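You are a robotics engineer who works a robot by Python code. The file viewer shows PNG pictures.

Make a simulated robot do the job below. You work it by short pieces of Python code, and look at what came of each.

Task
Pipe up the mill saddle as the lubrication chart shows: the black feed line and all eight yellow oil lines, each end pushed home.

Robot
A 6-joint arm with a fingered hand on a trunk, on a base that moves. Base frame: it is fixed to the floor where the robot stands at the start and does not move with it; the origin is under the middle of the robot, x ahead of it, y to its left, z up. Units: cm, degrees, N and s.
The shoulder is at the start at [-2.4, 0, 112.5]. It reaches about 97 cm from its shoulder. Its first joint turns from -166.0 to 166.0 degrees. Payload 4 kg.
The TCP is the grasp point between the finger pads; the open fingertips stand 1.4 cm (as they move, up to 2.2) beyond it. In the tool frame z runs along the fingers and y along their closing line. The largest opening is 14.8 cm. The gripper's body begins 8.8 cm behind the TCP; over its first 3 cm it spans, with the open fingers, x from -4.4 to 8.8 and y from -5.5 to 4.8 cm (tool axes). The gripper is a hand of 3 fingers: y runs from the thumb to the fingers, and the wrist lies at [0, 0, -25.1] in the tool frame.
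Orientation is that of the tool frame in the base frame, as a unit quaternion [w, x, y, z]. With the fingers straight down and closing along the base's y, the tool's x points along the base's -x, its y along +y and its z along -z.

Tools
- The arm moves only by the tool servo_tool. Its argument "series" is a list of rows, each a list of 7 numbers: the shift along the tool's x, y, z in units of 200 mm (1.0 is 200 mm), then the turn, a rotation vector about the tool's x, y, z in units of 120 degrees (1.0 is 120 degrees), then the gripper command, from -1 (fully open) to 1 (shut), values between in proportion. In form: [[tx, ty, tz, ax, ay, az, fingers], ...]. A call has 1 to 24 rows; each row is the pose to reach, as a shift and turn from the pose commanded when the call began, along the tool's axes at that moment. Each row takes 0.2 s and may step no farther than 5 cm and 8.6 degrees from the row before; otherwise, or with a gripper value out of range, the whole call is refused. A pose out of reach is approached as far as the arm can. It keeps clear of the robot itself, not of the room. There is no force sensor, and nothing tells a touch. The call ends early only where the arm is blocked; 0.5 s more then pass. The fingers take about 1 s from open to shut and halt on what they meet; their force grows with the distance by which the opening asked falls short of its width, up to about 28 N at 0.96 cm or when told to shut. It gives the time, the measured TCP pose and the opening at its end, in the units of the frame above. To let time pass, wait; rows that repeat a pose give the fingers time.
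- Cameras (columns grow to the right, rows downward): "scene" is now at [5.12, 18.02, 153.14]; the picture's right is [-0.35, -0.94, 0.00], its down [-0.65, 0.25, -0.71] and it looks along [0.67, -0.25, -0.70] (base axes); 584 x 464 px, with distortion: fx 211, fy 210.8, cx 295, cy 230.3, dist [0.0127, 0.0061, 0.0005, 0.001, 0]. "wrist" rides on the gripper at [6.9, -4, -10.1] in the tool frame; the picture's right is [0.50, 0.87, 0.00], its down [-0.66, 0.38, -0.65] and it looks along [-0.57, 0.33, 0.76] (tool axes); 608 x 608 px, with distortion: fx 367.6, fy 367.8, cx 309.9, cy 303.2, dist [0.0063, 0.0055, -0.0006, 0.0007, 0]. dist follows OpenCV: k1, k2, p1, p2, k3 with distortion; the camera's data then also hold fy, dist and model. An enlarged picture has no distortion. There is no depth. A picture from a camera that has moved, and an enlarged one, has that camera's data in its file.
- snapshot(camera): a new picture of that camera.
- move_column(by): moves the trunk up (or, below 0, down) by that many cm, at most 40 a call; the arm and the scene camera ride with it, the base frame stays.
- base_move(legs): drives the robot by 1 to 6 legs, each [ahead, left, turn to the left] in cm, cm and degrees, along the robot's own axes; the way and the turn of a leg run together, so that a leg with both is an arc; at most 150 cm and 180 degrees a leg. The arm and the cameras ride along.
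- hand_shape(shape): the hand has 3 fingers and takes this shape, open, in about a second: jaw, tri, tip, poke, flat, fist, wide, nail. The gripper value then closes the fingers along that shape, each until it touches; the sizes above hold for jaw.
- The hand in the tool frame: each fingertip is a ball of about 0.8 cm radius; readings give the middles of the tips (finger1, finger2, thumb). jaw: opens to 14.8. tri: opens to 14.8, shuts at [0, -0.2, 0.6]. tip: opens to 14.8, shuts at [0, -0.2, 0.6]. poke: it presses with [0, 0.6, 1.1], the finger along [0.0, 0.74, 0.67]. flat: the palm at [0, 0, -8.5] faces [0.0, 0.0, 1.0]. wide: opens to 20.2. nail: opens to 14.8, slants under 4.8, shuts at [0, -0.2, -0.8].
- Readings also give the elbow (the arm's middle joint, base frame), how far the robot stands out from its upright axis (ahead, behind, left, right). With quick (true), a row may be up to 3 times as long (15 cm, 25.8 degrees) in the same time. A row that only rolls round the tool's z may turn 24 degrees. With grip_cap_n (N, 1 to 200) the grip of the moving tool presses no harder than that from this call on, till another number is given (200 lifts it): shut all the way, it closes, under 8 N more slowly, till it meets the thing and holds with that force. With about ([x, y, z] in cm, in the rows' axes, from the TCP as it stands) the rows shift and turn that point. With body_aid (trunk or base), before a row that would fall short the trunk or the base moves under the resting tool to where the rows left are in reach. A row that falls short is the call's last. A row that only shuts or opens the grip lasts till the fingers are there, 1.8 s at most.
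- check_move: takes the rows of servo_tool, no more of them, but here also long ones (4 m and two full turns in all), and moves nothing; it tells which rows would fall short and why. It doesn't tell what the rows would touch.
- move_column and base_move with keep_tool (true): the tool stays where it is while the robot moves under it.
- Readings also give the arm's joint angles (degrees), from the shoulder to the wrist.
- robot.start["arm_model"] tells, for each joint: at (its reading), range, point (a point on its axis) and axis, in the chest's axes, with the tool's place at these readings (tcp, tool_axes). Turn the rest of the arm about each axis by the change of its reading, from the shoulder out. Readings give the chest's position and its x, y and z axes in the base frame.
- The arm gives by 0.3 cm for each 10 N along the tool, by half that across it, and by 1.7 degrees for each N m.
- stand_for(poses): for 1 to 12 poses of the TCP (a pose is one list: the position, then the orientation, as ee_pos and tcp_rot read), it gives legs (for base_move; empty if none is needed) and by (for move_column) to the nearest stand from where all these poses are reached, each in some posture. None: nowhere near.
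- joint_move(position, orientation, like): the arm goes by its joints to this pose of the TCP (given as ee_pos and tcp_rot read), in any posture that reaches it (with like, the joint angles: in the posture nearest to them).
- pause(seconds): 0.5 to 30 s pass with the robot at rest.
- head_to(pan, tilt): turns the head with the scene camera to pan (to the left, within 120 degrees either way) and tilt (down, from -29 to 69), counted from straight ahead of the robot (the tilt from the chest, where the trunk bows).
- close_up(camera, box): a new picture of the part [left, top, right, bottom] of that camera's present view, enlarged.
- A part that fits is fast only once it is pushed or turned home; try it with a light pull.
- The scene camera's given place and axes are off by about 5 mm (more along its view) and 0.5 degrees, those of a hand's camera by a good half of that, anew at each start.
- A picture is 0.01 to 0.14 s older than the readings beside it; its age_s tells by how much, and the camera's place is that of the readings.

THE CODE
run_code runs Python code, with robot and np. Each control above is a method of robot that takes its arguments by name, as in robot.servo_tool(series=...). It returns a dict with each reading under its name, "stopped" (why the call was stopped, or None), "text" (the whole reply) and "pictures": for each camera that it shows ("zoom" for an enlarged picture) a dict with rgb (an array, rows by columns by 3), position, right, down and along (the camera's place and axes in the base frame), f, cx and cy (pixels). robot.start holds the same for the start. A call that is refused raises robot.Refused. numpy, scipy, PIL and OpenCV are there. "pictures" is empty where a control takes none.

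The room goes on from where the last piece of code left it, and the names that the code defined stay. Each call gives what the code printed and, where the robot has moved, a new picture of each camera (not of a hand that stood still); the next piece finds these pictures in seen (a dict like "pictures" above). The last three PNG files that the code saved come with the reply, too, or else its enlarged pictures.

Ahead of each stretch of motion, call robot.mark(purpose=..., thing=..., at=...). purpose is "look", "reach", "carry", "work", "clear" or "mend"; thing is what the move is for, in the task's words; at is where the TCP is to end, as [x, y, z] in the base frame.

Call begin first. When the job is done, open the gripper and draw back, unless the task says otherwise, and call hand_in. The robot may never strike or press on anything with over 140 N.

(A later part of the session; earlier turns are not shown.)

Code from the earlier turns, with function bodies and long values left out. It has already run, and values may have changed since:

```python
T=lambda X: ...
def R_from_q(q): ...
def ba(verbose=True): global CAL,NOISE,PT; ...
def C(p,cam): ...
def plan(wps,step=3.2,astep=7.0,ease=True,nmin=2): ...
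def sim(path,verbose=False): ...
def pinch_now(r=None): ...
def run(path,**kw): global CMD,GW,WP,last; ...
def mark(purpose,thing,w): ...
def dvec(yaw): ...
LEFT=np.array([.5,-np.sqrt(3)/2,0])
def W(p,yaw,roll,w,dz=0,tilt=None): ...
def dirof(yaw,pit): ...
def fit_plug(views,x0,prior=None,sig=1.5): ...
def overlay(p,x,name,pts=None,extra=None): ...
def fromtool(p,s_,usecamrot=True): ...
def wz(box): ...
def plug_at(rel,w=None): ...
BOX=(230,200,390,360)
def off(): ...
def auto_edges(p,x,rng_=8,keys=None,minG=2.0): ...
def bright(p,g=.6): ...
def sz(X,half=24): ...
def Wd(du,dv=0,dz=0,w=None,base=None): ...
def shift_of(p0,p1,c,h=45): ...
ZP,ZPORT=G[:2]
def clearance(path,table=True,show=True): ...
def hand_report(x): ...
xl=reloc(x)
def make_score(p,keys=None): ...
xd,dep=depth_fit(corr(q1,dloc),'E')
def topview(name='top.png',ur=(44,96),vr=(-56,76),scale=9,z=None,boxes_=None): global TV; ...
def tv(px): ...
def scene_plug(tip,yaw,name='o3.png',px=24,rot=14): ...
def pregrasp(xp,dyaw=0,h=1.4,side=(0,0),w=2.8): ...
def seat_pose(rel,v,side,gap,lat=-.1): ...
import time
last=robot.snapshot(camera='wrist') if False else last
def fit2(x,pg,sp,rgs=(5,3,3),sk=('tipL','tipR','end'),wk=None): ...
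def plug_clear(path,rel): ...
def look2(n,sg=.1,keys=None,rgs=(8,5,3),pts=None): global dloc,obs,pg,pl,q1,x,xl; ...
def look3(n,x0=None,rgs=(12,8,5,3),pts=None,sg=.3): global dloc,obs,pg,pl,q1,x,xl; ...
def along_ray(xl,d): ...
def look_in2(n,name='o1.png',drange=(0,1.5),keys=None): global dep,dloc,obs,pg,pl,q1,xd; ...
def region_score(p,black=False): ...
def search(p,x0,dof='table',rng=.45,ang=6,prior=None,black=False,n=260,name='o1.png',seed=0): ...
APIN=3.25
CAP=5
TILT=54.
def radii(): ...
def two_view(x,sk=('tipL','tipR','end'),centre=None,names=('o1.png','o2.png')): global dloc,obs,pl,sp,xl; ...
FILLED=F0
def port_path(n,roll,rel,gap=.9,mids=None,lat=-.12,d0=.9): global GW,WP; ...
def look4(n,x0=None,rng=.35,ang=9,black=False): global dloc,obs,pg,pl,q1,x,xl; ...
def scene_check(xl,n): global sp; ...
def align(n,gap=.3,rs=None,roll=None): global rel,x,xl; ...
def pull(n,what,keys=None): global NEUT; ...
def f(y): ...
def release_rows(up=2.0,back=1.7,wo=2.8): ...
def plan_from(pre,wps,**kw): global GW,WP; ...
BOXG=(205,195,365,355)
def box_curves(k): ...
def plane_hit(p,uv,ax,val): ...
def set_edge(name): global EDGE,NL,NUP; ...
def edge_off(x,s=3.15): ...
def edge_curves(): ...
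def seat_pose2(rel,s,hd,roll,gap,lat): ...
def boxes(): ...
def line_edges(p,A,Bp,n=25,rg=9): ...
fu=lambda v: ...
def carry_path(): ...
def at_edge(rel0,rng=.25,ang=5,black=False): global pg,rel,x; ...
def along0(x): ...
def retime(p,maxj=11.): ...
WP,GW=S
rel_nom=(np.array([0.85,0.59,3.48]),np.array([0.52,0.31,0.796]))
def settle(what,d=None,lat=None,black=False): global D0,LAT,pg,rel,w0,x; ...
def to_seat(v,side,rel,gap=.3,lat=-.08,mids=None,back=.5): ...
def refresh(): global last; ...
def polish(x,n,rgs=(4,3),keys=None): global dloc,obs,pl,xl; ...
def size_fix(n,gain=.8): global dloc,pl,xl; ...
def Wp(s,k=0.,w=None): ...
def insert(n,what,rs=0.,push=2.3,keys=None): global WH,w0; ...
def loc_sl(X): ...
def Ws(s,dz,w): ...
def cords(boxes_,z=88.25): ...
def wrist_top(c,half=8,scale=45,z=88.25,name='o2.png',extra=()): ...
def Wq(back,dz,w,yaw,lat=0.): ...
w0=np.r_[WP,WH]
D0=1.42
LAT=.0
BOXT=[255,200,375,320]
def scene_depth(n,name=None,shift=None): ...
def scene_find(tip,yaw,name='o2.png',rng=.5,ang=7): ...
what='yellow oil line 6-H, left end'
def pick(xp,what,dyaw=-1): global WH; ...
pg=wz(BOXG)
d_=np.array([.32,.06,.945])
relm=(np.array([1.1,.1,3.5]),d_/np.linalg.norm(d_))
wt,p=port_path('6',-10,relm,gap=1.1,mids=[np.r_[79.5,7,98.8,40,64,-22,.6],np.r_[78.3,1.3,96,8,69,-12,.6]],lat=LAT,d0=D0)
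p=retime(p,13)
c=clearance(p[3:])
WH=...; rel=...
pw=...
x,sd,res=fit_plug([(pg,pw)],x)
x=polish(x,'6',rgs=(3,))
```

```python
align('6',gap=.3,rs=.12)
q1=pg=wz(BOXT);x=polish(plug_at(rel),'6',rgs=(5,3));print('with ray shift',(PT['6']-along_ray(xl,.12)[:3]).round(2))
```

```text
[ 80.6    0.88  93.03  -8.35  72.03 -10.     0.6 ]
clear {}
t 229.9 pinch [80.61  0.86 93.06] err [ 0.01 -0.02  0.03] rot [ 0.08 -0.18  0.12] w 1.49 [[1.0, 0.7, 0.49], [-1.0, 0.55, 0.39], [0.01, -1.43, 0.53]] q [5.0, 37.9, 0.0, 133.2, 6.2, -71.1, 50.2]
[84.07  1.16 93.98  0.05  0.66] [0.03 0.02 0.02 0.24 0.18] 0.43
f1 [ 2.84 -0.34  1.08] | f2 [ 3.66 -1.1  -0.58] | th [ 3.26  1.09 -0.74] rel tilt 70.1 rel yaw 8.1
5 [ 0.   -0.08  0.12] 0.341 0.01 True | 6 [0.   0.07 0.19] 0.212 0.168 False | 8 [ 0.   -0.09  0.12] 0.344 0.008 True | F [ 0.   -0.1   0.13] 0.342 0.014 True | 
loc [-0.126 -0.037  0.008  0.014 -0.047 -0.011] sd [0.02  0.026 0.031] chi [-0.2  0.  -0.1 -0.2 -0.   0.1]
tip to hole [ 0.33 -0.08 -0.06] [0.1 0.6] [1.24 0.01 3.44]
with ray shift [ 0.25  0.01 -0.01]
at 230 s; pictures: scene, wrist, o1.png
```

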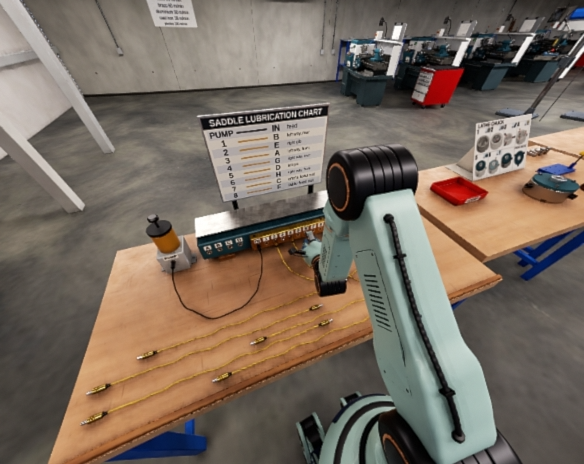

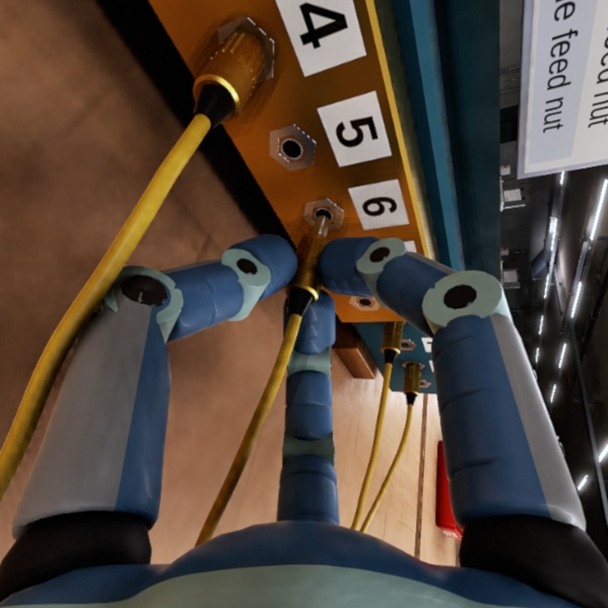

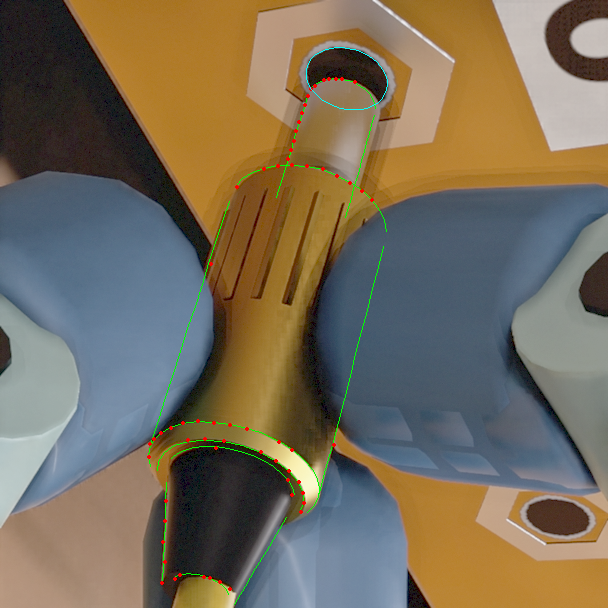

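```python
ok=insert('6',what,rs=.12,push=2.4);print(ok)
```

```text
t 231.2 pinch [81.38  1.01 93.09] err [-0.07  0.12  0.07] rot [ 0.08 -0.18  0.12] w 1.41 [[0.88, 0.58, 0.41], [-0.91, 0.63, 0.44], [-0.04, -1.3, 0.51]] q [4.8, 38.0, 0.0, 131.9, 6.4, -70.0, 50.0]
loc [-0.087 -0.012  0.078  0.046 -0.016 -0.038] sd [0.02  0.024 0.032] chi [-0.2  0.4 -0.2 -0.3  0.2 -0.2]
6 depth 0.32 yaw,pitch [-1.7 -0.3] off [-0.01 -0.01] score 0.51
f1 [ 2.82 -0.23  1.03] | f2 [ 3.37 -1.12 -0.42] | th [ 3.16  0.97 -0.64] rel tilt 71.4 rel yaw 5.9
cam [ 73.98  10.75 100.  ]
t 232.5 pinch [82.76  0.93 93.14] err [-0.5   0.15  0.24] rot [ 0.09 -0.55  0.34] w 1.49 [[0.79, 0.55, 0.31], [-0.84, 0.6, 0.36], [-0.02, -1.32, 0.38]] q [4.9, 38.8, 0.0, 129.5, 6.2, -68.5, 49.9]
loc [-0.04   0.077  0.069  0.005 -0.037 -0.006] sd [0.019 0.022 0.032] chi [ 0.1  0.2 -0.1  0.2 -0.1 -0.3]
6 depth 1.58 yaw,pitch [4.7 2.5] off [-0.03  0.01] score 0.44
f1 [ 2.87 -0.2   1.12] | f2 [ 3.51 -0.95 -0.18] | th [ 3.16  1.1  -0.42] rel tilt 67.9 rel yaw 11.6
cam [75.1  10.61 99.95]
t 233.3 pinch [82.39  0.87 93.12] err [ 0.04 -0.02  0.09] rot [ 0.12 -0.48  0.21] w 1.33 [[0.87, 0.77, 0.37], [-0.97, 0.6, 0.38], [-0.03, -1.28, 0.49]] q [4.8, 38.5, 0.0, 130.2, 6.5, -68.9, 49.9]
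loc [-0.077 -0.083  0.042  0.035 -0.045  0.006] sd [0.019 0.023 0.033] chi [ 0.1  0.1 -0.3 -0.4 -0.   0.1]
6 depth 1.31 yaw,pitch [-0.9 -0.9] off [-0.   -0.01] score 0.51
f1 [ 2.81 -0.43  1.16] | f2 [ 3.4  -1.14 -0.45] | th [ 3.09  0.94 -0.6 ] rel tilt 72.2 rel yaw 6.8
cam [74.97 10.68 99.96]
True
at 233 s; pictures: scene, wrist, o1.png, o2.png, o3.png
```

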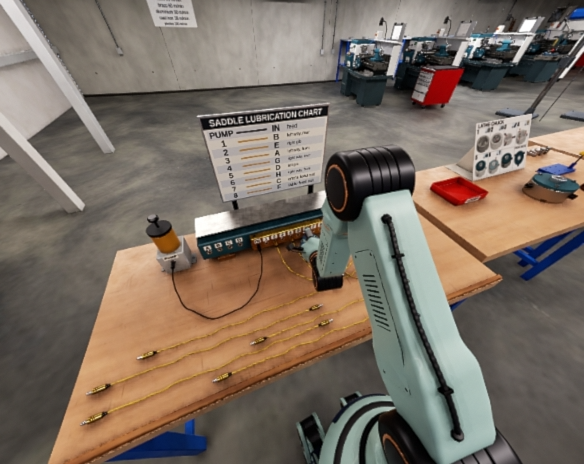

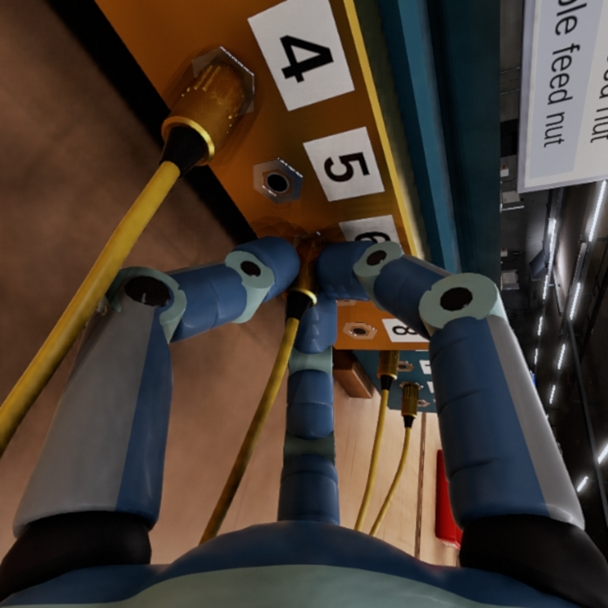

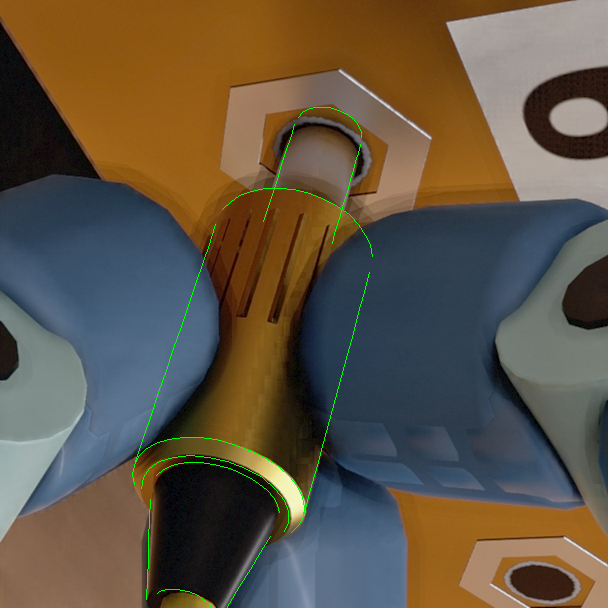

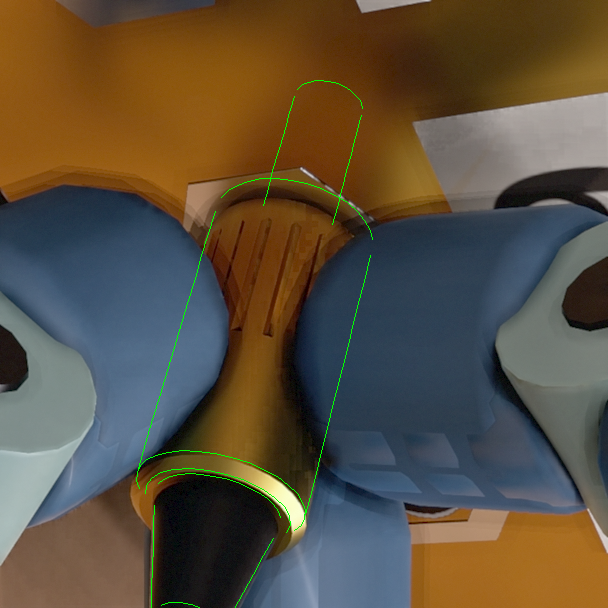

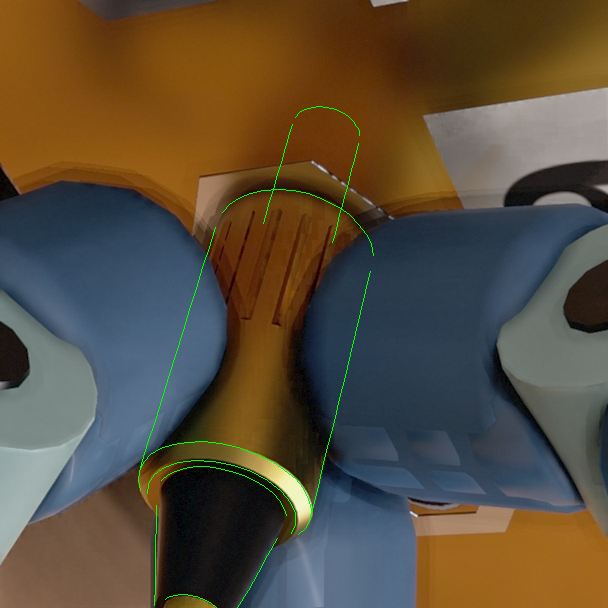

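```python
NEUT=1.55
run([Wd(NEUT-.38,w=WH),Wd(NEUT-.38,w=WH)],grip_cap_n=12);time.sleep(.2);look_in2('6','o3.png',(.6,1.5))
def pull(n,what,keys=None):
    global NEUT
    NEUT=.4*(pinch_now()[0]-w0[0]-.1)+.6*1.45
    mark('work',what+': light pull',Wd(NEUT-.35))
    run([Wd(NEUT,w=WH),Wd(NEUT-.35,w=WH)],grip_cap_n=12);time.sleep(.2);look_in2(n,'o3.png',(.6,1.5),keys)
    return dep>1.2
FILLED.add('6');topview(ur=(46,92),vr=(-57,30),scale=12)
```

```text
t 233.9 pinch [82.34  0.88 93.1 ] err [ 0.32 -0.    0.07] rot [ 0.12 -0.48  0.21] w 1.34 [[0.82, 0.7, 0.36], [-0.97, 0.6, 0.38], [-0.03, -1.28, 0.49]] q [4.8, 38.5, 0.0, 130.4, 6.4, -69.1, 49.9]
loc [-0.067 -0.131  0.035  0.059 -0.041  0.002] sd [0.02  0.024 0.034] chi [ 0.1  0.  -0.3 -0.3]
6 depth 1.3 yaw,pitch [-0.8  0.6] off [ 0.02 -0.01] score 0.52
f1 [ 2.81 -0.37  1.13] | f2 [ 3.41 -1.12 -0.39] | th [ 3.11  0.96 -0.55] rel tilt 70.8 rel yaw 6.6
cam [74.89 10.7  99.91]
at 234 s; pictures: scene, wrist, o3.png, top.png
```

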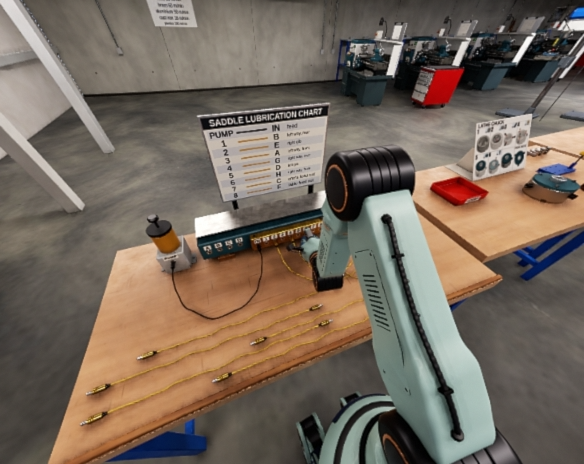

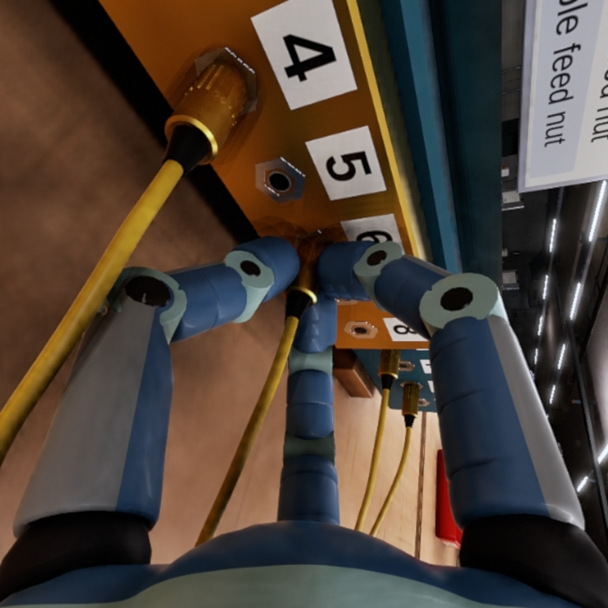

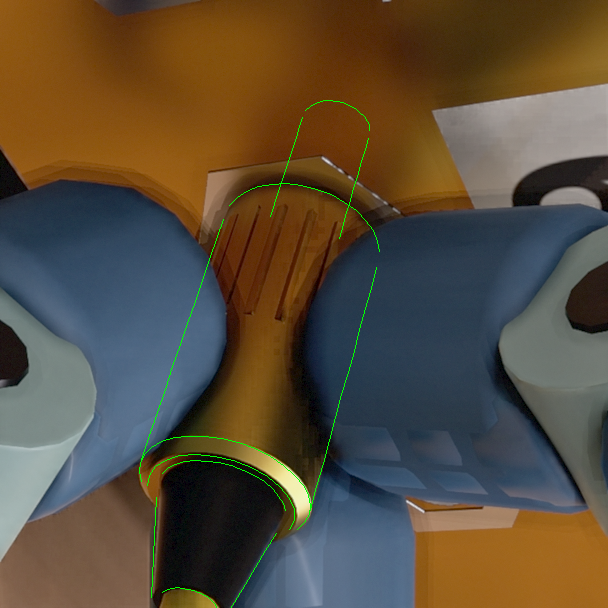

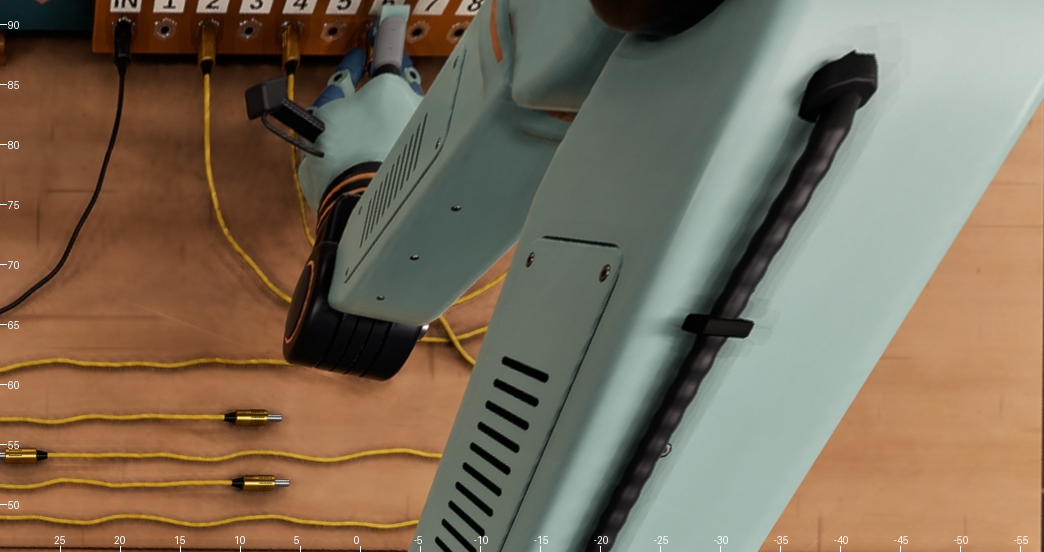

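```python
what='yellow oil line 6-H, right end'
xs=np.r_[72.6,-37.7,ZP,-62,0];pre,c=release_rows();wg=pregrasp(xs,h=4.,w=2.8);wg[:2]-=1.0*dvec(-62)[:2]
p=plan_from(pre,[c,np.r_[77,-5,99,-14,59,-4,2.8],np.r_[72.5,-22,97,-45,54,0,2.8],wg],step=3.8,astep=7.5);p=retime(p,15)
print(sim(p));cl=clearance(p[3:])
mark('reach',what,wg);run(p,grip_cap_n=5);time.sleep(.3)
topview(ur=(46,92),vr=(-57,30),scale=12)
```

```text
{'n': 15, 'err': np.float64(0.0), 'maxstep': np.float64(10.2), 'j6': (-68, -31), 'j4': 136, 'end': array([ 33.,  35.,   0., 114.,  42., -31.,  44.])}
clear {}
t 237.4 pinch [ 70.58 -34.17  92.42] err [-0.02 -0.22 -0.21] rot [0.15 0.16 0.24] w 2.95 [[1.8, 1.08, 0.56], [-1.86, 1.0, 0.67], [-0.03, -2.19, 0.58]] q [33.4, 35.1, 0.0, 113.8, 41.6, -30.9, 43.9]
at 237 s; pictures: scene, wrist, top.png
```

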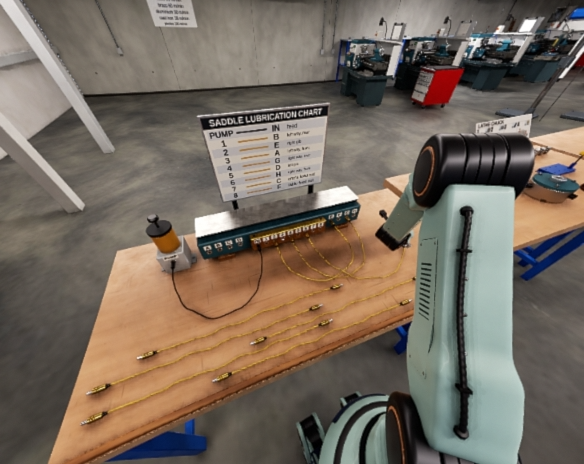

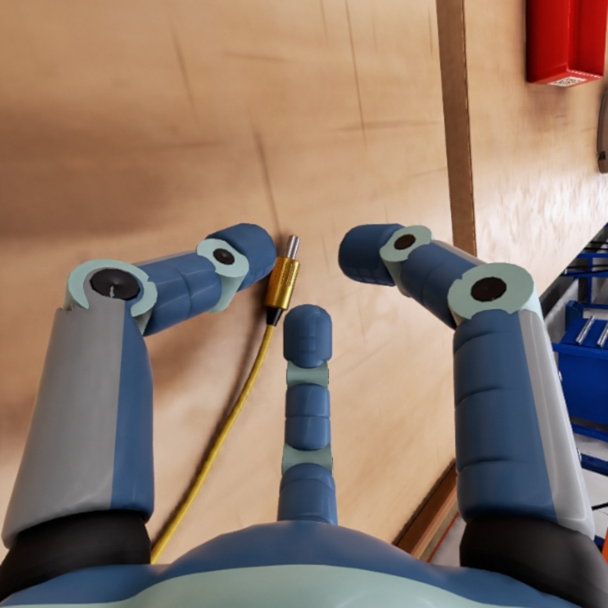

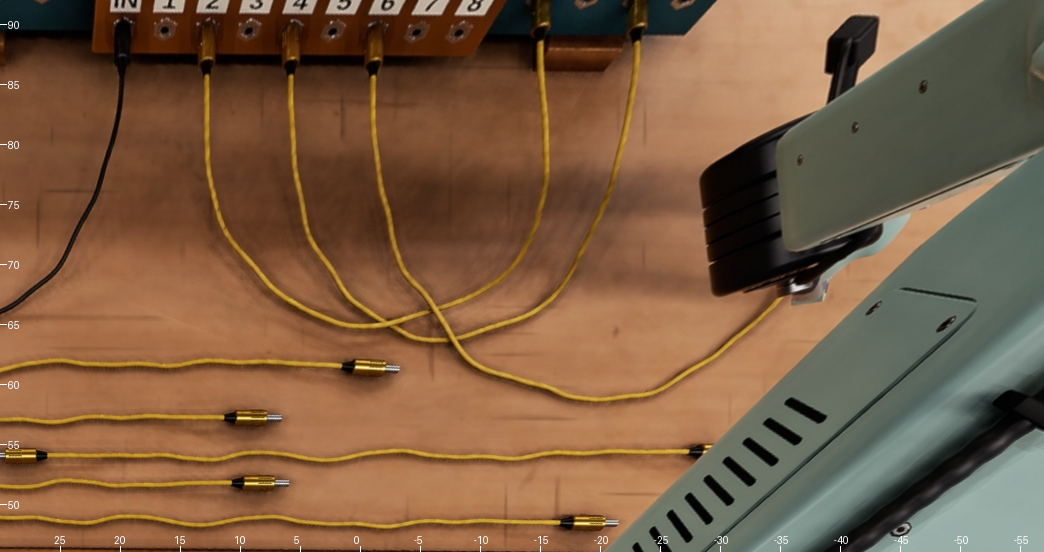

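```python
def guess_from(full,tip_px,boot_px):
    a=plane_hit(full,tip_px,2,ZP+.1);b=plane_hit(full,boot_px,2,ZP+.1);d=a-b;return np.r_[a[:2],ZP,np.degrees(np.arctan2(d[1],d[0])),0]
full=C(fromtool(seen['wrist'],last),'w');xs=guess_from(full,(293,237),(271,325));print(xs.round(2))
pg=wz((215,215,345,345));xp=search(pg,xs,rng=.3,ang=5)
xf,sd,_=fit_plug([(pg,auto_edges(pg,xp,3))],xp,lambda x:[x[4]/.02]);print('size-z',xf[2].round(2),off().round(2))
wg=pregrasp(xp,dyaw=-1,h=1.3,w=2.7);gp=xp[:3]-APIN*dvec(xp[3]);wq=np.r_[gp-[0,0,.15],xp[3]-1,TILT,0,1.]
set_edge('man');WH=1.;ws=seat_pose2(rel_nom,-3.,89.5,-41,.35,-.08)
def carry_path():
    a=np.r_[WP,WH];m1=a.copy();m1[:3]+=[.3,.3,2.3];m1[3]+=3;m1[4]+=2
    p=plan([m1,np.r_[75,-28,94.5,-8,60,-6,1],np.r_[78.5,-16,98.3,42,59,-22,1],np.r_[81.5,-5.5,99.8,80,56.5,-37,1],ws],step=2.8,astep=7.5);p[:,6]=WH;return p
S=WP.copy(),GW;WP=wq[:6].copy();GW=1.;p=carry_path();WP,GW=S
print(sim(np.vstack([wg,wq,p])));c=clearance(p[2:]);plug_clear(p,rel_nom)
```

```text
[ 71.85 -38.2   88.63 -34.57   0.  ]
plug [ 71.84 -38.39  88.63 -35.74  -0.  ] score 1.2 1.2 res 0.55
size-z 88.65 [-0.05 -0.17 -0.21]
{'n': 22, 'err': np.float64(0.0), 'maxstep': np.float64(62.2), 'j6': (-78, -35), 'j4': 116, 'end': array([  33.,   46.,    0.,   82., -111.,  -78.,   58.])}
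clear {'manifold': (0.92, 'f2', 17)}
plug clear (np.float64(0.36), 'manifold', 19)
at 237 s; pictures: o1.png
```

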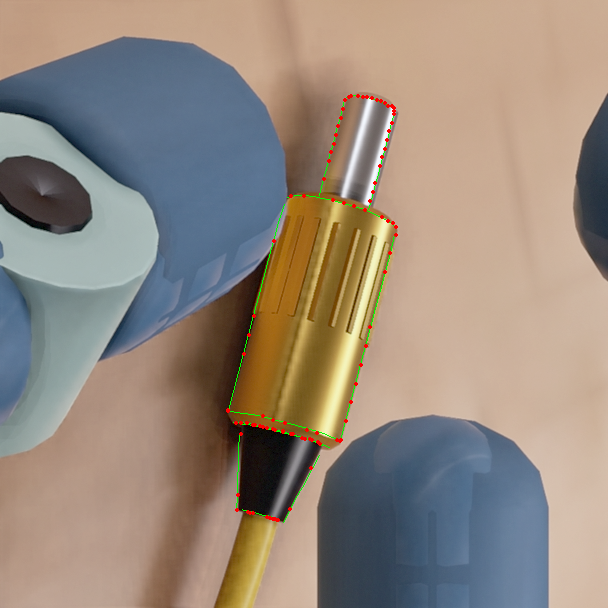

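```python
p=retime(plan([wg],step=2.5,astep=7),13);print(sim(p));mark('reach',what,wg);run(p);time.sleep(.2)
xs=xp.copy();pg=wz(BOXG);xp=search(pg,xs,rng=.3,ang=4,name='o3.png');print((xp-xs).round(2),off().round(2))
if np.abs(xp-xs)[:2].max()<.35 and pick(xp,what):
    p=retime(carry_path(),13);p[:,6]=WH;print(sim(p));mark('carry',what,ws);run(p);time.sleep(.3);print(radii());at_edge(rel_nom)
```

```text
{'n': 9, 'err': np.float64(0.0), 'maxstep': np.float64(11.3), 'j6': (-35, -31), 'j4': 116, 'end': array([ 47.,  39.,   0., 115., -21., -35.,  75.])}
t 239.6 pinch [ 69.16 -36.66  89.81] err [-0.04 -0.17 -0.12] rot [ 0.14 -0.04  0.14] w 2.74 [[1.77, 1.09, 0.6], [-1.82, 1.04, 0.65], [-0.03, -2.19, 0.58]] q [47.6, 39.3, 0.0, 114.8, -21.0, -35.3, 75.7]
plug [ 71.93 -38.4   88.63 -35.99   0.01] score 1.01 0.98 res 0.63
[ 0.09 -0.01  0.   -0.26  0.01] [-0.08 -0.12 -0.1 ]
t 241.3 pinch [ 69.38 -36.4   88.67] err [0.04 0.03 0.14] rot [ 0.04 -0.28 -0.26] w 1.83 [[0.92, 0.48, 0.25], [-1.21, 0.85, 0.38], [-0.08, -1.32, 0.42]] q [47.0, 41.2, 0.0, 114.3, -18.9, -36.7, 74.3]
radii [1.04 1.48 1.32]
{'n': 20, 'err': np.float64(0.0), 'maxstep': np.float64(7.4), 'j6': (-78, -37), 'j4': 116, 'end': array([  33.,   46.,    0.,   82., -111.,  -78.,   58.])}
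t 245.7 pinch [83.68 -3.47 98.39] err [ 0.13 -0.13 -0.04] rot [ 0.17 -0.04  0.21] w 0.98 [[1.11, 0.72, 0.59], [-1.16, 0.72, 0.59], [0.01, -1.29, 0.64]] q [32.9, 46.1, 0.0, 82.2, -110.8, -77.9, 58.2]
[1.32 1.37 1.29]
plug [84.06 -0.21 98.05 89.12 -1.81] score 0.34 0.34 res 0.49
loc [-0.022  0.021  0.038  0.035 -0.006 -0.065] sd [0.025 0.02  0.034] chi [ 0.5 -0.1 -0.1  0.3 -0.5  0.4  0.1 -0.6]
scene fix [[1.3, 0.1], [1.6, 0.1]]
ray shift -0.4 plug [83.73 -0.4  98.15 89.16 -1.42] res 0.55
f1 [ 1.76 -0.19  1.86] | f2 [ 2.91 -1.32  0.26] | th [2.86 1.   0.24] rel tilt 54.3 rel yaw 0.1
edge gap,lat (0.35, -0.17) (0.31, -0.19) (array([0.727, 0.325, 3.126]), array([0.506, 0.291, 0.812]))
at 246 s; pictures: scene, wrist, o3.png, o1.png, o2.png
```

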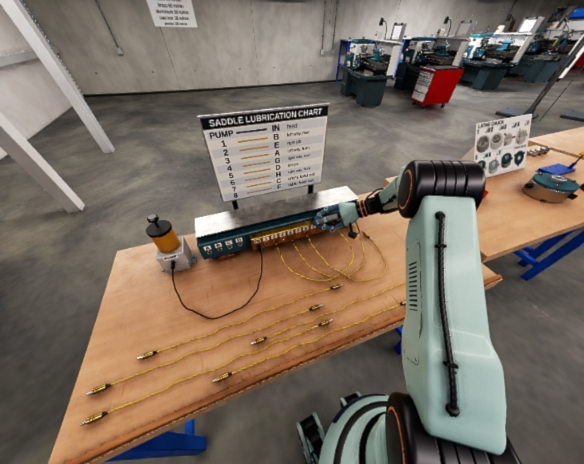

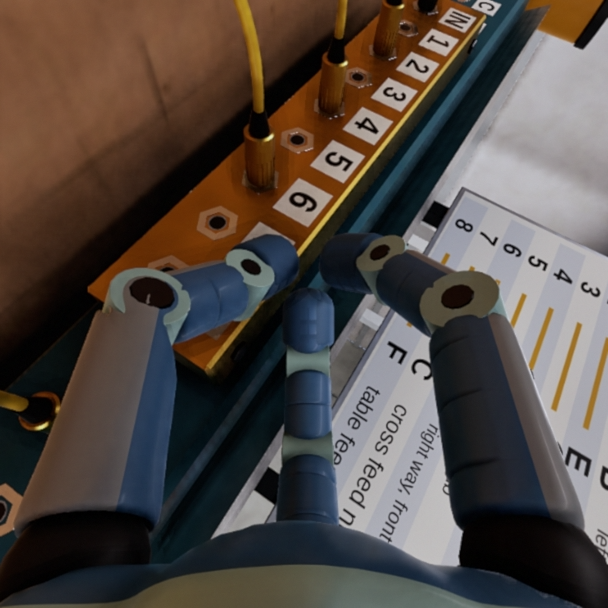

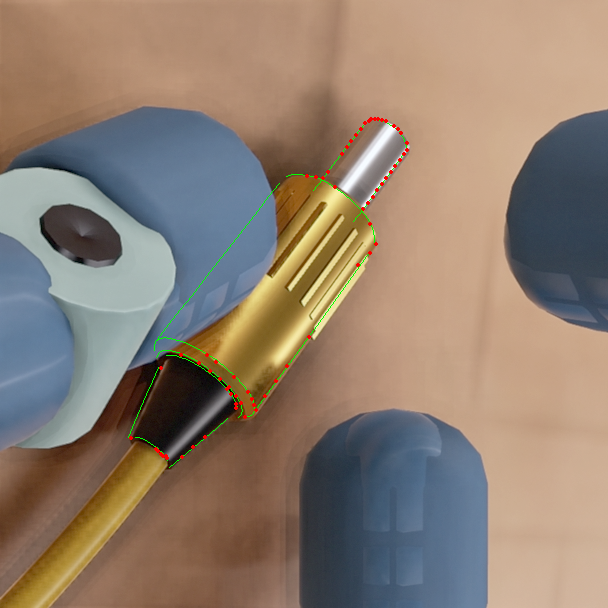

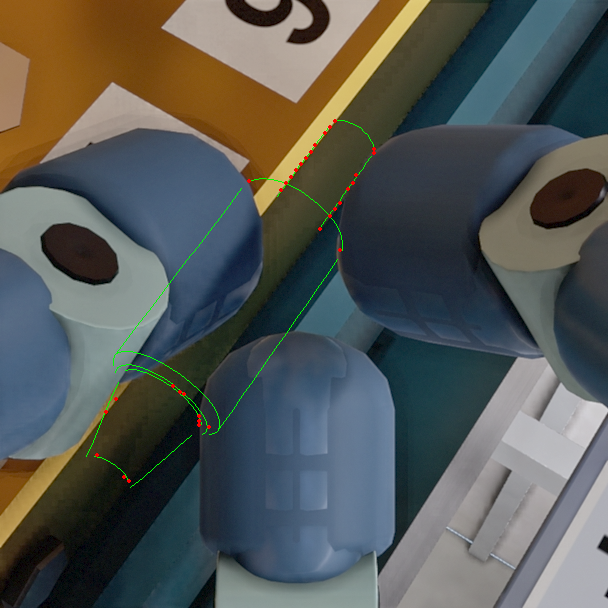

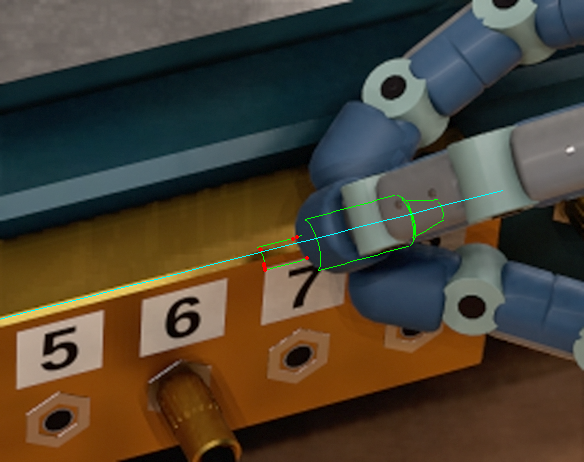

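```python
topview(ur=(40,92),vr=(-50,30),scale=13)
sp=sz(np.array([45,20,88.5]),16);overlay(sp,None,'o2.png')
sp2=sz(np.array([45,72,88.5]),16);overlay(sp2,None,'o3.png')
```

```text
Traceback (most recent call last):
  File "code196", line 4, in <module>
    sp2=sz(np.array([45,72,88.5]),16);overlay(sp2,None,'o3.png')
  File "code60", line 42, in sz
    uv=proj(C(seen['scene'],'s'),B(X));return C(zoom('scene',[uv[0]-half*1.26,uv[1]-half,uv[0]+half*1.26,uv[1]+half]),'s')
                                                ~~~~^^^^^^^^^^^^^^^^^^^^^^^^^^^^^^^^^^^^^^^^^^^^^^^^^^^^^^^^^^^^^^^^^
  File "code2", line 32, in zoom
    return robot.close_up(camera=cam,box=[int(b) for b in box])['pictures']['zoom']
           ~~~~~~~~~~~~~~^^^^^^^^^^^^^^^^^^^^^^^^^^^^^^^^^^^^^^
Refused: 467 is not a number from 0 to 464
at 246 s; pictures: top.png, o2.png
```

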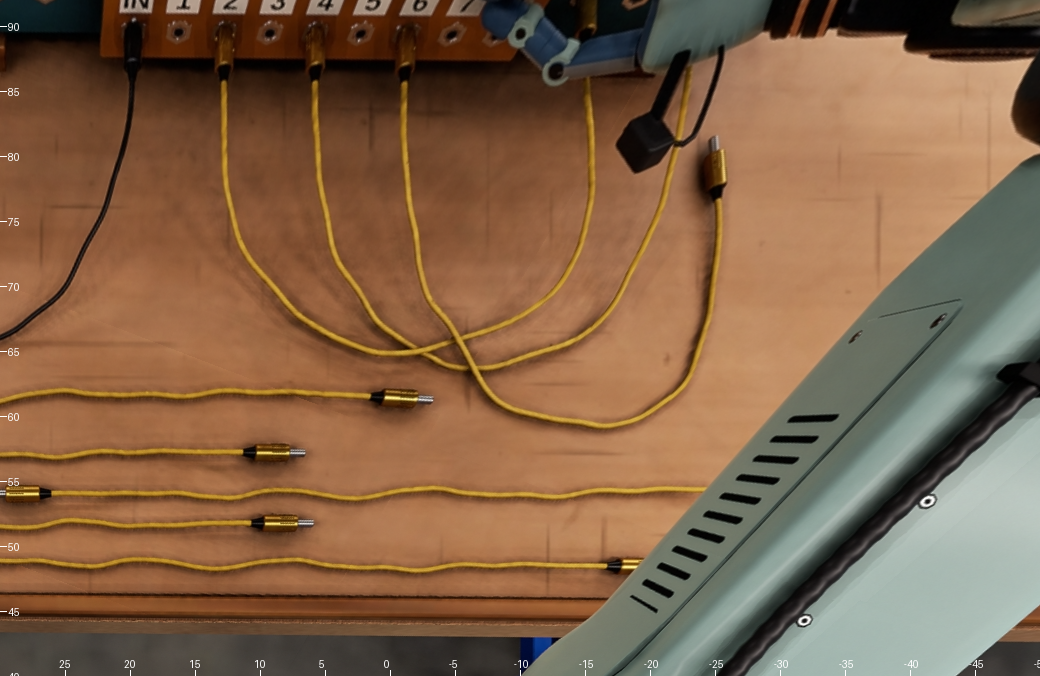

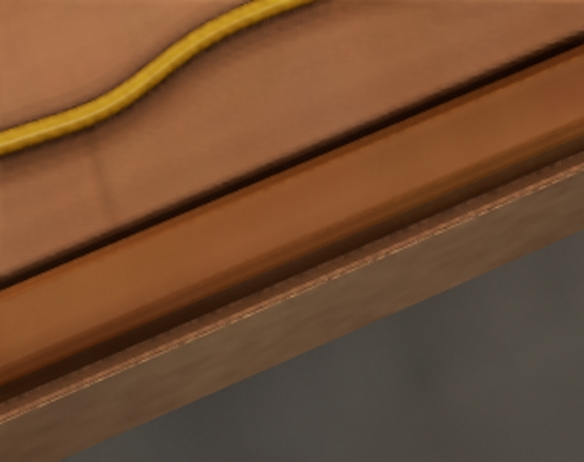

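```python
APIN=3.1
xs=scene_find((81.5,-25),2)
wg=pregrasp(xs,dyaw=-1,h=1.4,w=2.7)
p=retime(plan([np.r_[80.8,-6,99.8,80,56,-35,1.6],np.r_[78.5,-17,98,40,55,-15,2.5],np.r_[78.2,-24.5,93.5,8,54,-2,2.7],wg],step=3.4,astep=7.5),14);print(sim(p));cl=clearance(p)
mark('mend',what+': pick it up again',wg);run(p);time.sleep(.3)
pg=wz(BOXG);xp=search(pg,xs,rng=.3,ang=4);print((xp-xs).round(2),off().round(2))
```

```text
plug [ 81.12 -24.54  88.63   4.69   0.  ] score 1.29 1.28 res 0.49
{'n': 15, 'err': np.float64(0.0), 'maxstep': np.float64(6.6), 'j6': (-78, -44), 'j4': 105, 'end': array([ 45.,  42.,   0., 105., -70., -44.,  94.])}
clear {'manifold': (1.48, 'f2', 0), 'table': (1.05, 'f2', 14)}
t 249.2 pinch [ 78.03 -24.78  89.9 ] err [-0.01  0.01 -0.13] rot [-0.29  0.3   0.04] w 2.55 [[1.76, 0.96, 0.59], [-1.74, 1.24, 0.56], [0.06, -2.09, 0.56]] q [44.7, 42.4, 0.0, 105.5, -69.6, -44.2, 93.8]
plug [ 81.18 -24.64  88.63   4.24   0.  ] score 1.1 1.08 res 0.7
[ 0.06 -0.1  -0.   -0.45 -0.  ] [-0.08  0.01 -0.14]
at 249 s; pictures: scene, wrist, o2.png, o1.png
```

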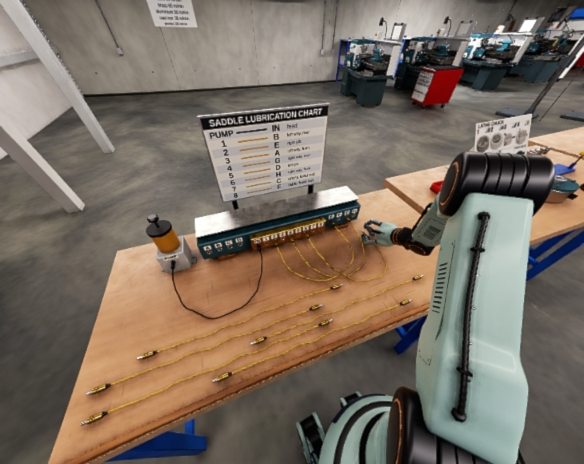

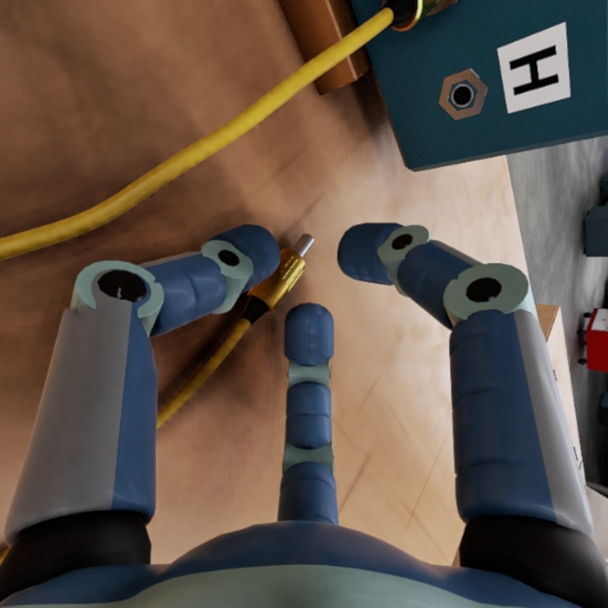

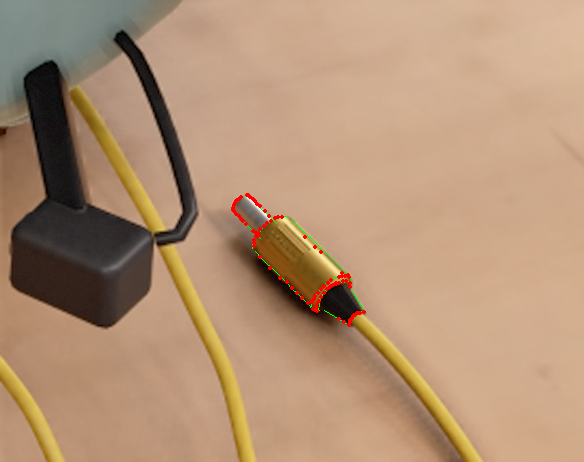

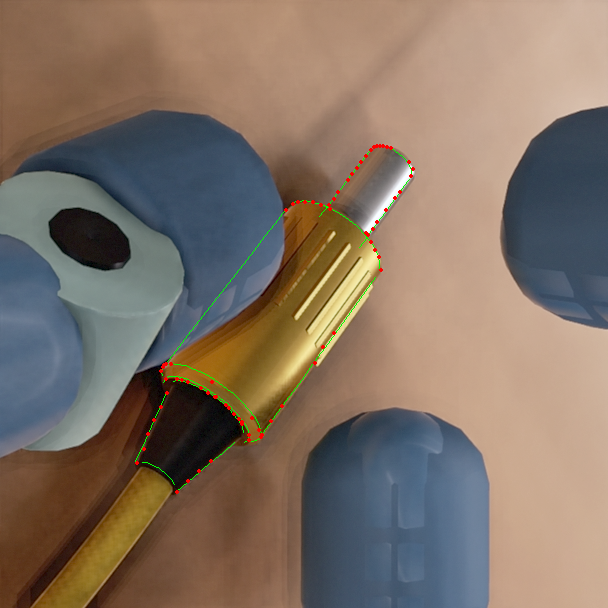

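```python
DZ=-.23
def pick(xp,what,dyaw=-1):
    """down from the hover and pinch"""
    global WH
    WH=1.0;o=off()*np.array([.5,.5,.3]);gp=xp[:3]-APIN*dvec(xp[3])+[0,0,DZ]-o;yaw=xp[3]+dyaw;h=WP[2]-gp[2]
    mark('reach',what,W(gp,yaw,0,WH))
    path=([W(gp,yaw,0,GW,.72*h)] if h>2 else [])+[W(gp,yaw,0,GW,min(.6*h,.95)),W(gp,yaw,0,2.35,.3),W(gp,yaw,0,2.0,.08),W(gp,yaw,0,WH,0),W(gp,yaw,0,WH,0)]
    run(path,grip_cap_n=CAP);print('radii',radii());return min(radii()[1:])>1.2 and radii()[1:].sum()>2.55
def sagfit(pic,name=None,black=False):
    x=search(pic,plug_at(rel_nom),'free',rng=.25,ang=6,name=name,black=black,n=200)
    o=T(pic['position']);m=x[:3]-2.5*dirof(*x[3:]);r=(m-o)/np.linalg.norm(m-o);R=T(R_from_q(last['tcp_rot']).T).T;l=R@LEFT;c=pinch_now()
    mid=x[:3]-3.2*dirof(*x[3:]);x=x.copy();x[:3]+=r*((c-mid)@l)/(r@l);print('centred:',end=' ');hand_report(x);return x
if pick(xp,what):
    pa=wz(BOX);la=last
    a=np.r_[WP,WH];m0=a.copy();m0[2]+=.7;m1=a.copy();m1[:3]+=[0,.4,2.6];m1[3]+=4;m1[4]+=1
    mark('carry',what,ws);run([m0,m1],grip_cap_n=2.5);time.sleep(.3);pb=wz(BOX);lb=last
    last=la;sagfit(pa,'o1.png');last=lb;x=sagfit(pb,'o2.png');print(radii())
```

```text
t 250.8 pinch [ 78.22 -24.78  88.53] err [0.09 0.08 0.09] rot [-0.03 -0.13  0.12] w 1.95 [[0.92, 0.47, 0.2], [-1.25, 0.8, 0.4], [0.03, -1.31, 0.4]] q [44.4, 44.3, 0.0, 104.7, -67.7, -44.5, 92.2]
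radii [1.03 1.48 1.31]
t 251.7 pinch [ 78.21 -24.5   91.16] err [ 0.08 -0.03  0.12] rot [-0.04 -0.01 -0.18] w 1.75 [[1.03, 0.61, 0.34], [-1.23, 0.71, 0.44], [-0.08, -1.43, 0.48]] q [45.5, 42.2, 0.0, 104.2, -74.2, -46.7, 95.9]
plug [ 81.42 -24.85  88.17   5.18  -0.55] score 0.86 0.88 res 0.53
centred: f1 [2.06 0.02 1.58] | f2 [ 2.93 -1.33  0.07] | th [2.82 1.14 0.11] rel tilt 54.7 rel yaw 1.8
plug [ 81.44 -24.16  90.79   8.79   4.23] score 1.09 1.16 res 0.58
centred: f1 [ 1.94 -0.05  2.11] | f2 [ 3.1  -1.23  0.57] | th [3.04 1.19 0.48] rel tilt 50.8 rel yaw 1.7
[1.2  1.42 1.43]
at 252 s; pictures: scene, wrist, o1.png, o2.png
```

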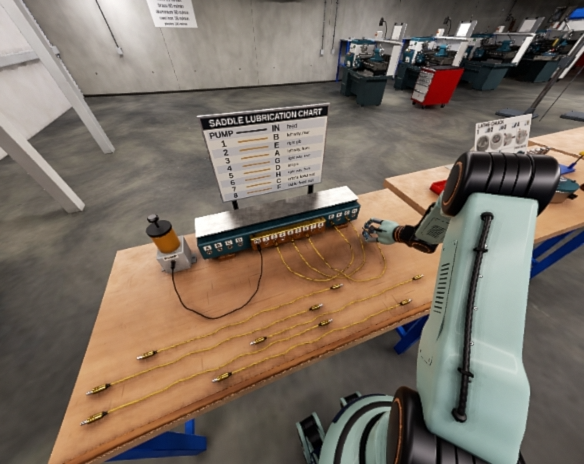

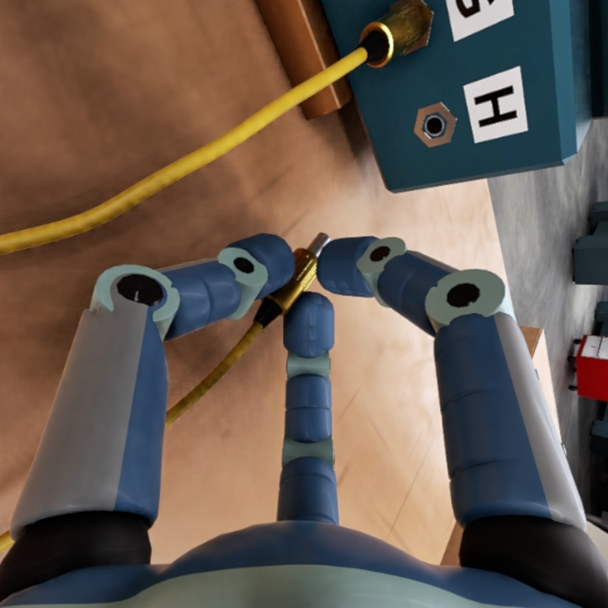

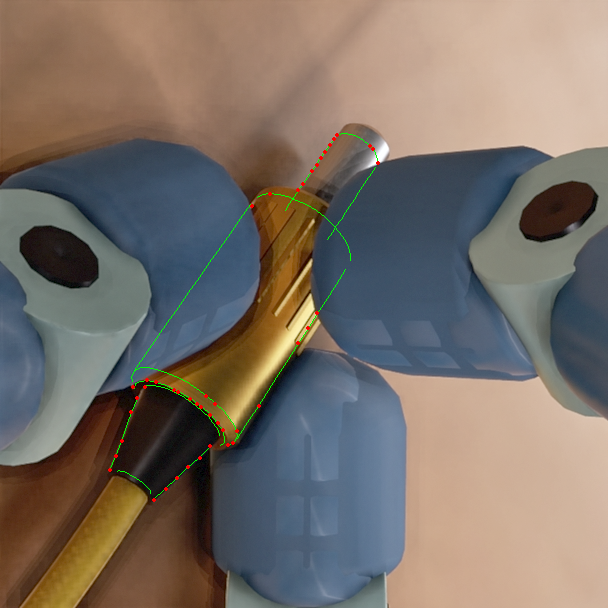

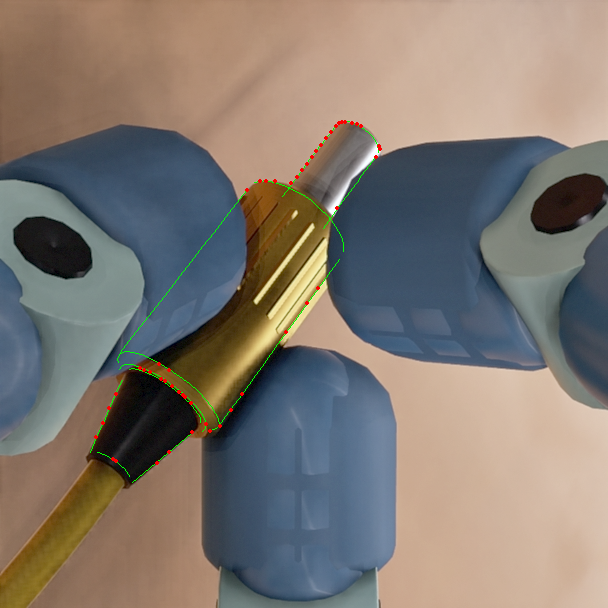

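```python
pc=wz(BOX)
for c_ in((150,420),(350,145),(200,200),(300,400)): print(c_,shift_of(pb,pc,c_))
time.sleep(1.5);pd_=wz(BOX)
for c_ in((150,420),(350,145)): print(c_,shift_of(pb,pd_,c_))
overlay(bright(pd_),x,'o2.png')
```

```text
(150, 420) (0, 0, 1.0)
(350, 145) (0, 0, 1.0)
(200, 200) (0, 0, 1.0)
(300, 400) (0, 0, 1.0)
(150, 420) (0, 0, 1.0)
(350, 145) (0, 0, 1.0)
at 252 s; pictures: o2.png
```

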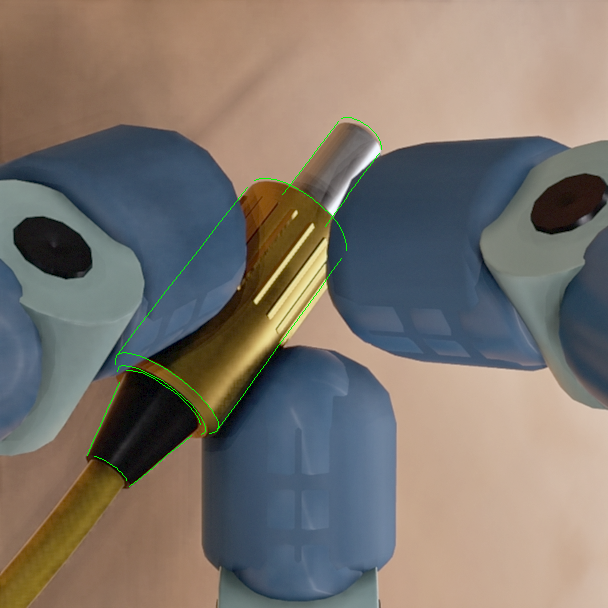

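```python
rel_n2=(np.array([0.72,0.45,3.25]),np.array([0.54,0.3,0.786]))
ws=seat_pose2(rel_n2,-3.,89.5,-41,.3,-.08)
p=retime(plan([np.r_[78.5,-22.5,95,20,57,-6,1],np.r_[79.3,-14.5,98.6,50,58,-21,1],np.r_[81.7,-5.5,99.9,81,56.5,-37,1],ws],step=3.2,astep=8),14);p[:,6]=WH;print(sim(p),p.round(1));clearance(p)
k=7;run(p[:k]);pc=wz(BOX);print(radii())
for c_ in((150,420),(350,145),(200,200),(300,400)): print(c_,shift_of(pb,pc,c_))
overlay(bright(pc),None,'o2.png')
```

```text
{'n': 13, 'err': np.float64(0.0), 'maxstep': np.float64(5.4), 'j6': (-77, -48), 'j4': 104, 'end': array([  33.,   45.,    0.,   84., -109.,  -76.,   58.])} [[ 78.2 -24.2  91.9   9.7  55.5  -1.1   1. ]
 [ 78.4 -23.2  94.1  16.1  56.6  -4.1   1. ]
 [ 78.6 -21.8  95.6  23.2  57.2  -7.6   1. ]
 [ 78.7 -20.1  96.6  30.3  57.5 -11.    1. ]
 [ 78.9 -18.2  97.5  37.3  57.8 -14.6   1. ]
 [ 79.1 -16.1  98.2  44.3  58.  -18.1   1. ]
 [ 79.4 -14.1  98.7  51.4  58.  -21.7   1. ]
 [ 79.7 -12.1  99.1  58.5  57.9 -25.3   1. ]
 [ 80.2 -10.1  99.5  65.6  57.7 -29.    1. ]
 [ 80.8  -8.   99.8  72.8  57.2 -32.8   1. ]
 [ 81.6  -5.8  99.9  80.1  56.6 -36.5   1. ]
 [ 83.   -3.7  98.9  86.7  53.7 -39.9   1. ]
 [ 83.5  -3.   98.4  88.7  52.3 -41.    1. ]]
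clear {'manifold': (0.93, 'f2', 12)}
t 253.6 pinch [ 79.48 -14.11  98.68] err [ 0.12  0.   -0.01] rot [0.08 0.04 0.1 ] w 1.14 [[0.94, 0.6, 0.47], [-1.01, 0.62, 0.44], [0.04, -1.23, 0.55]] q [43.1, 38.6, 0.0, 97.5, -99.8, -66.1, 78.1]
[1.12 1.19 1.23]
(150, 420) (-11, 11, 0.53)
(350, 145) (39, 4, 0.54)
(200, 200) (-40, -40, 0.18)
(300, 400) (35, 12, 0.72)
at 254 s; pictures: scene, wrist, o2.png
```

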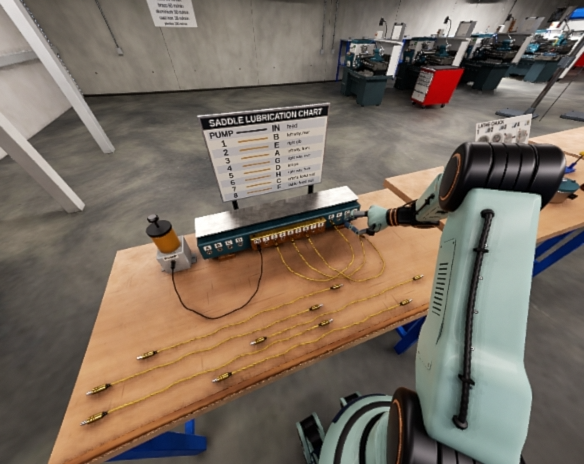

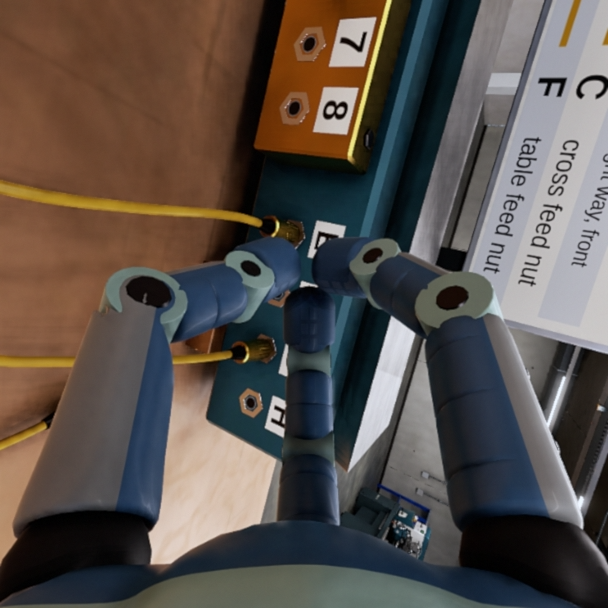

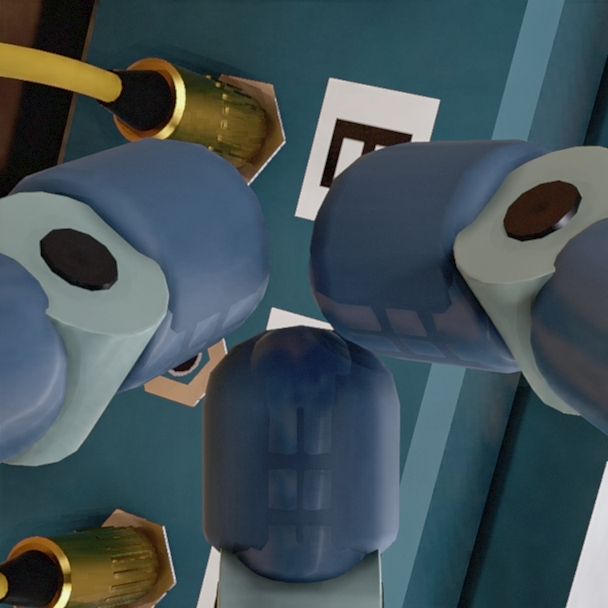

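```python
topview(ur=(52,92),vr=(-45,15),scale=17)
```

```text
at 254 s; pictures: top.png
```

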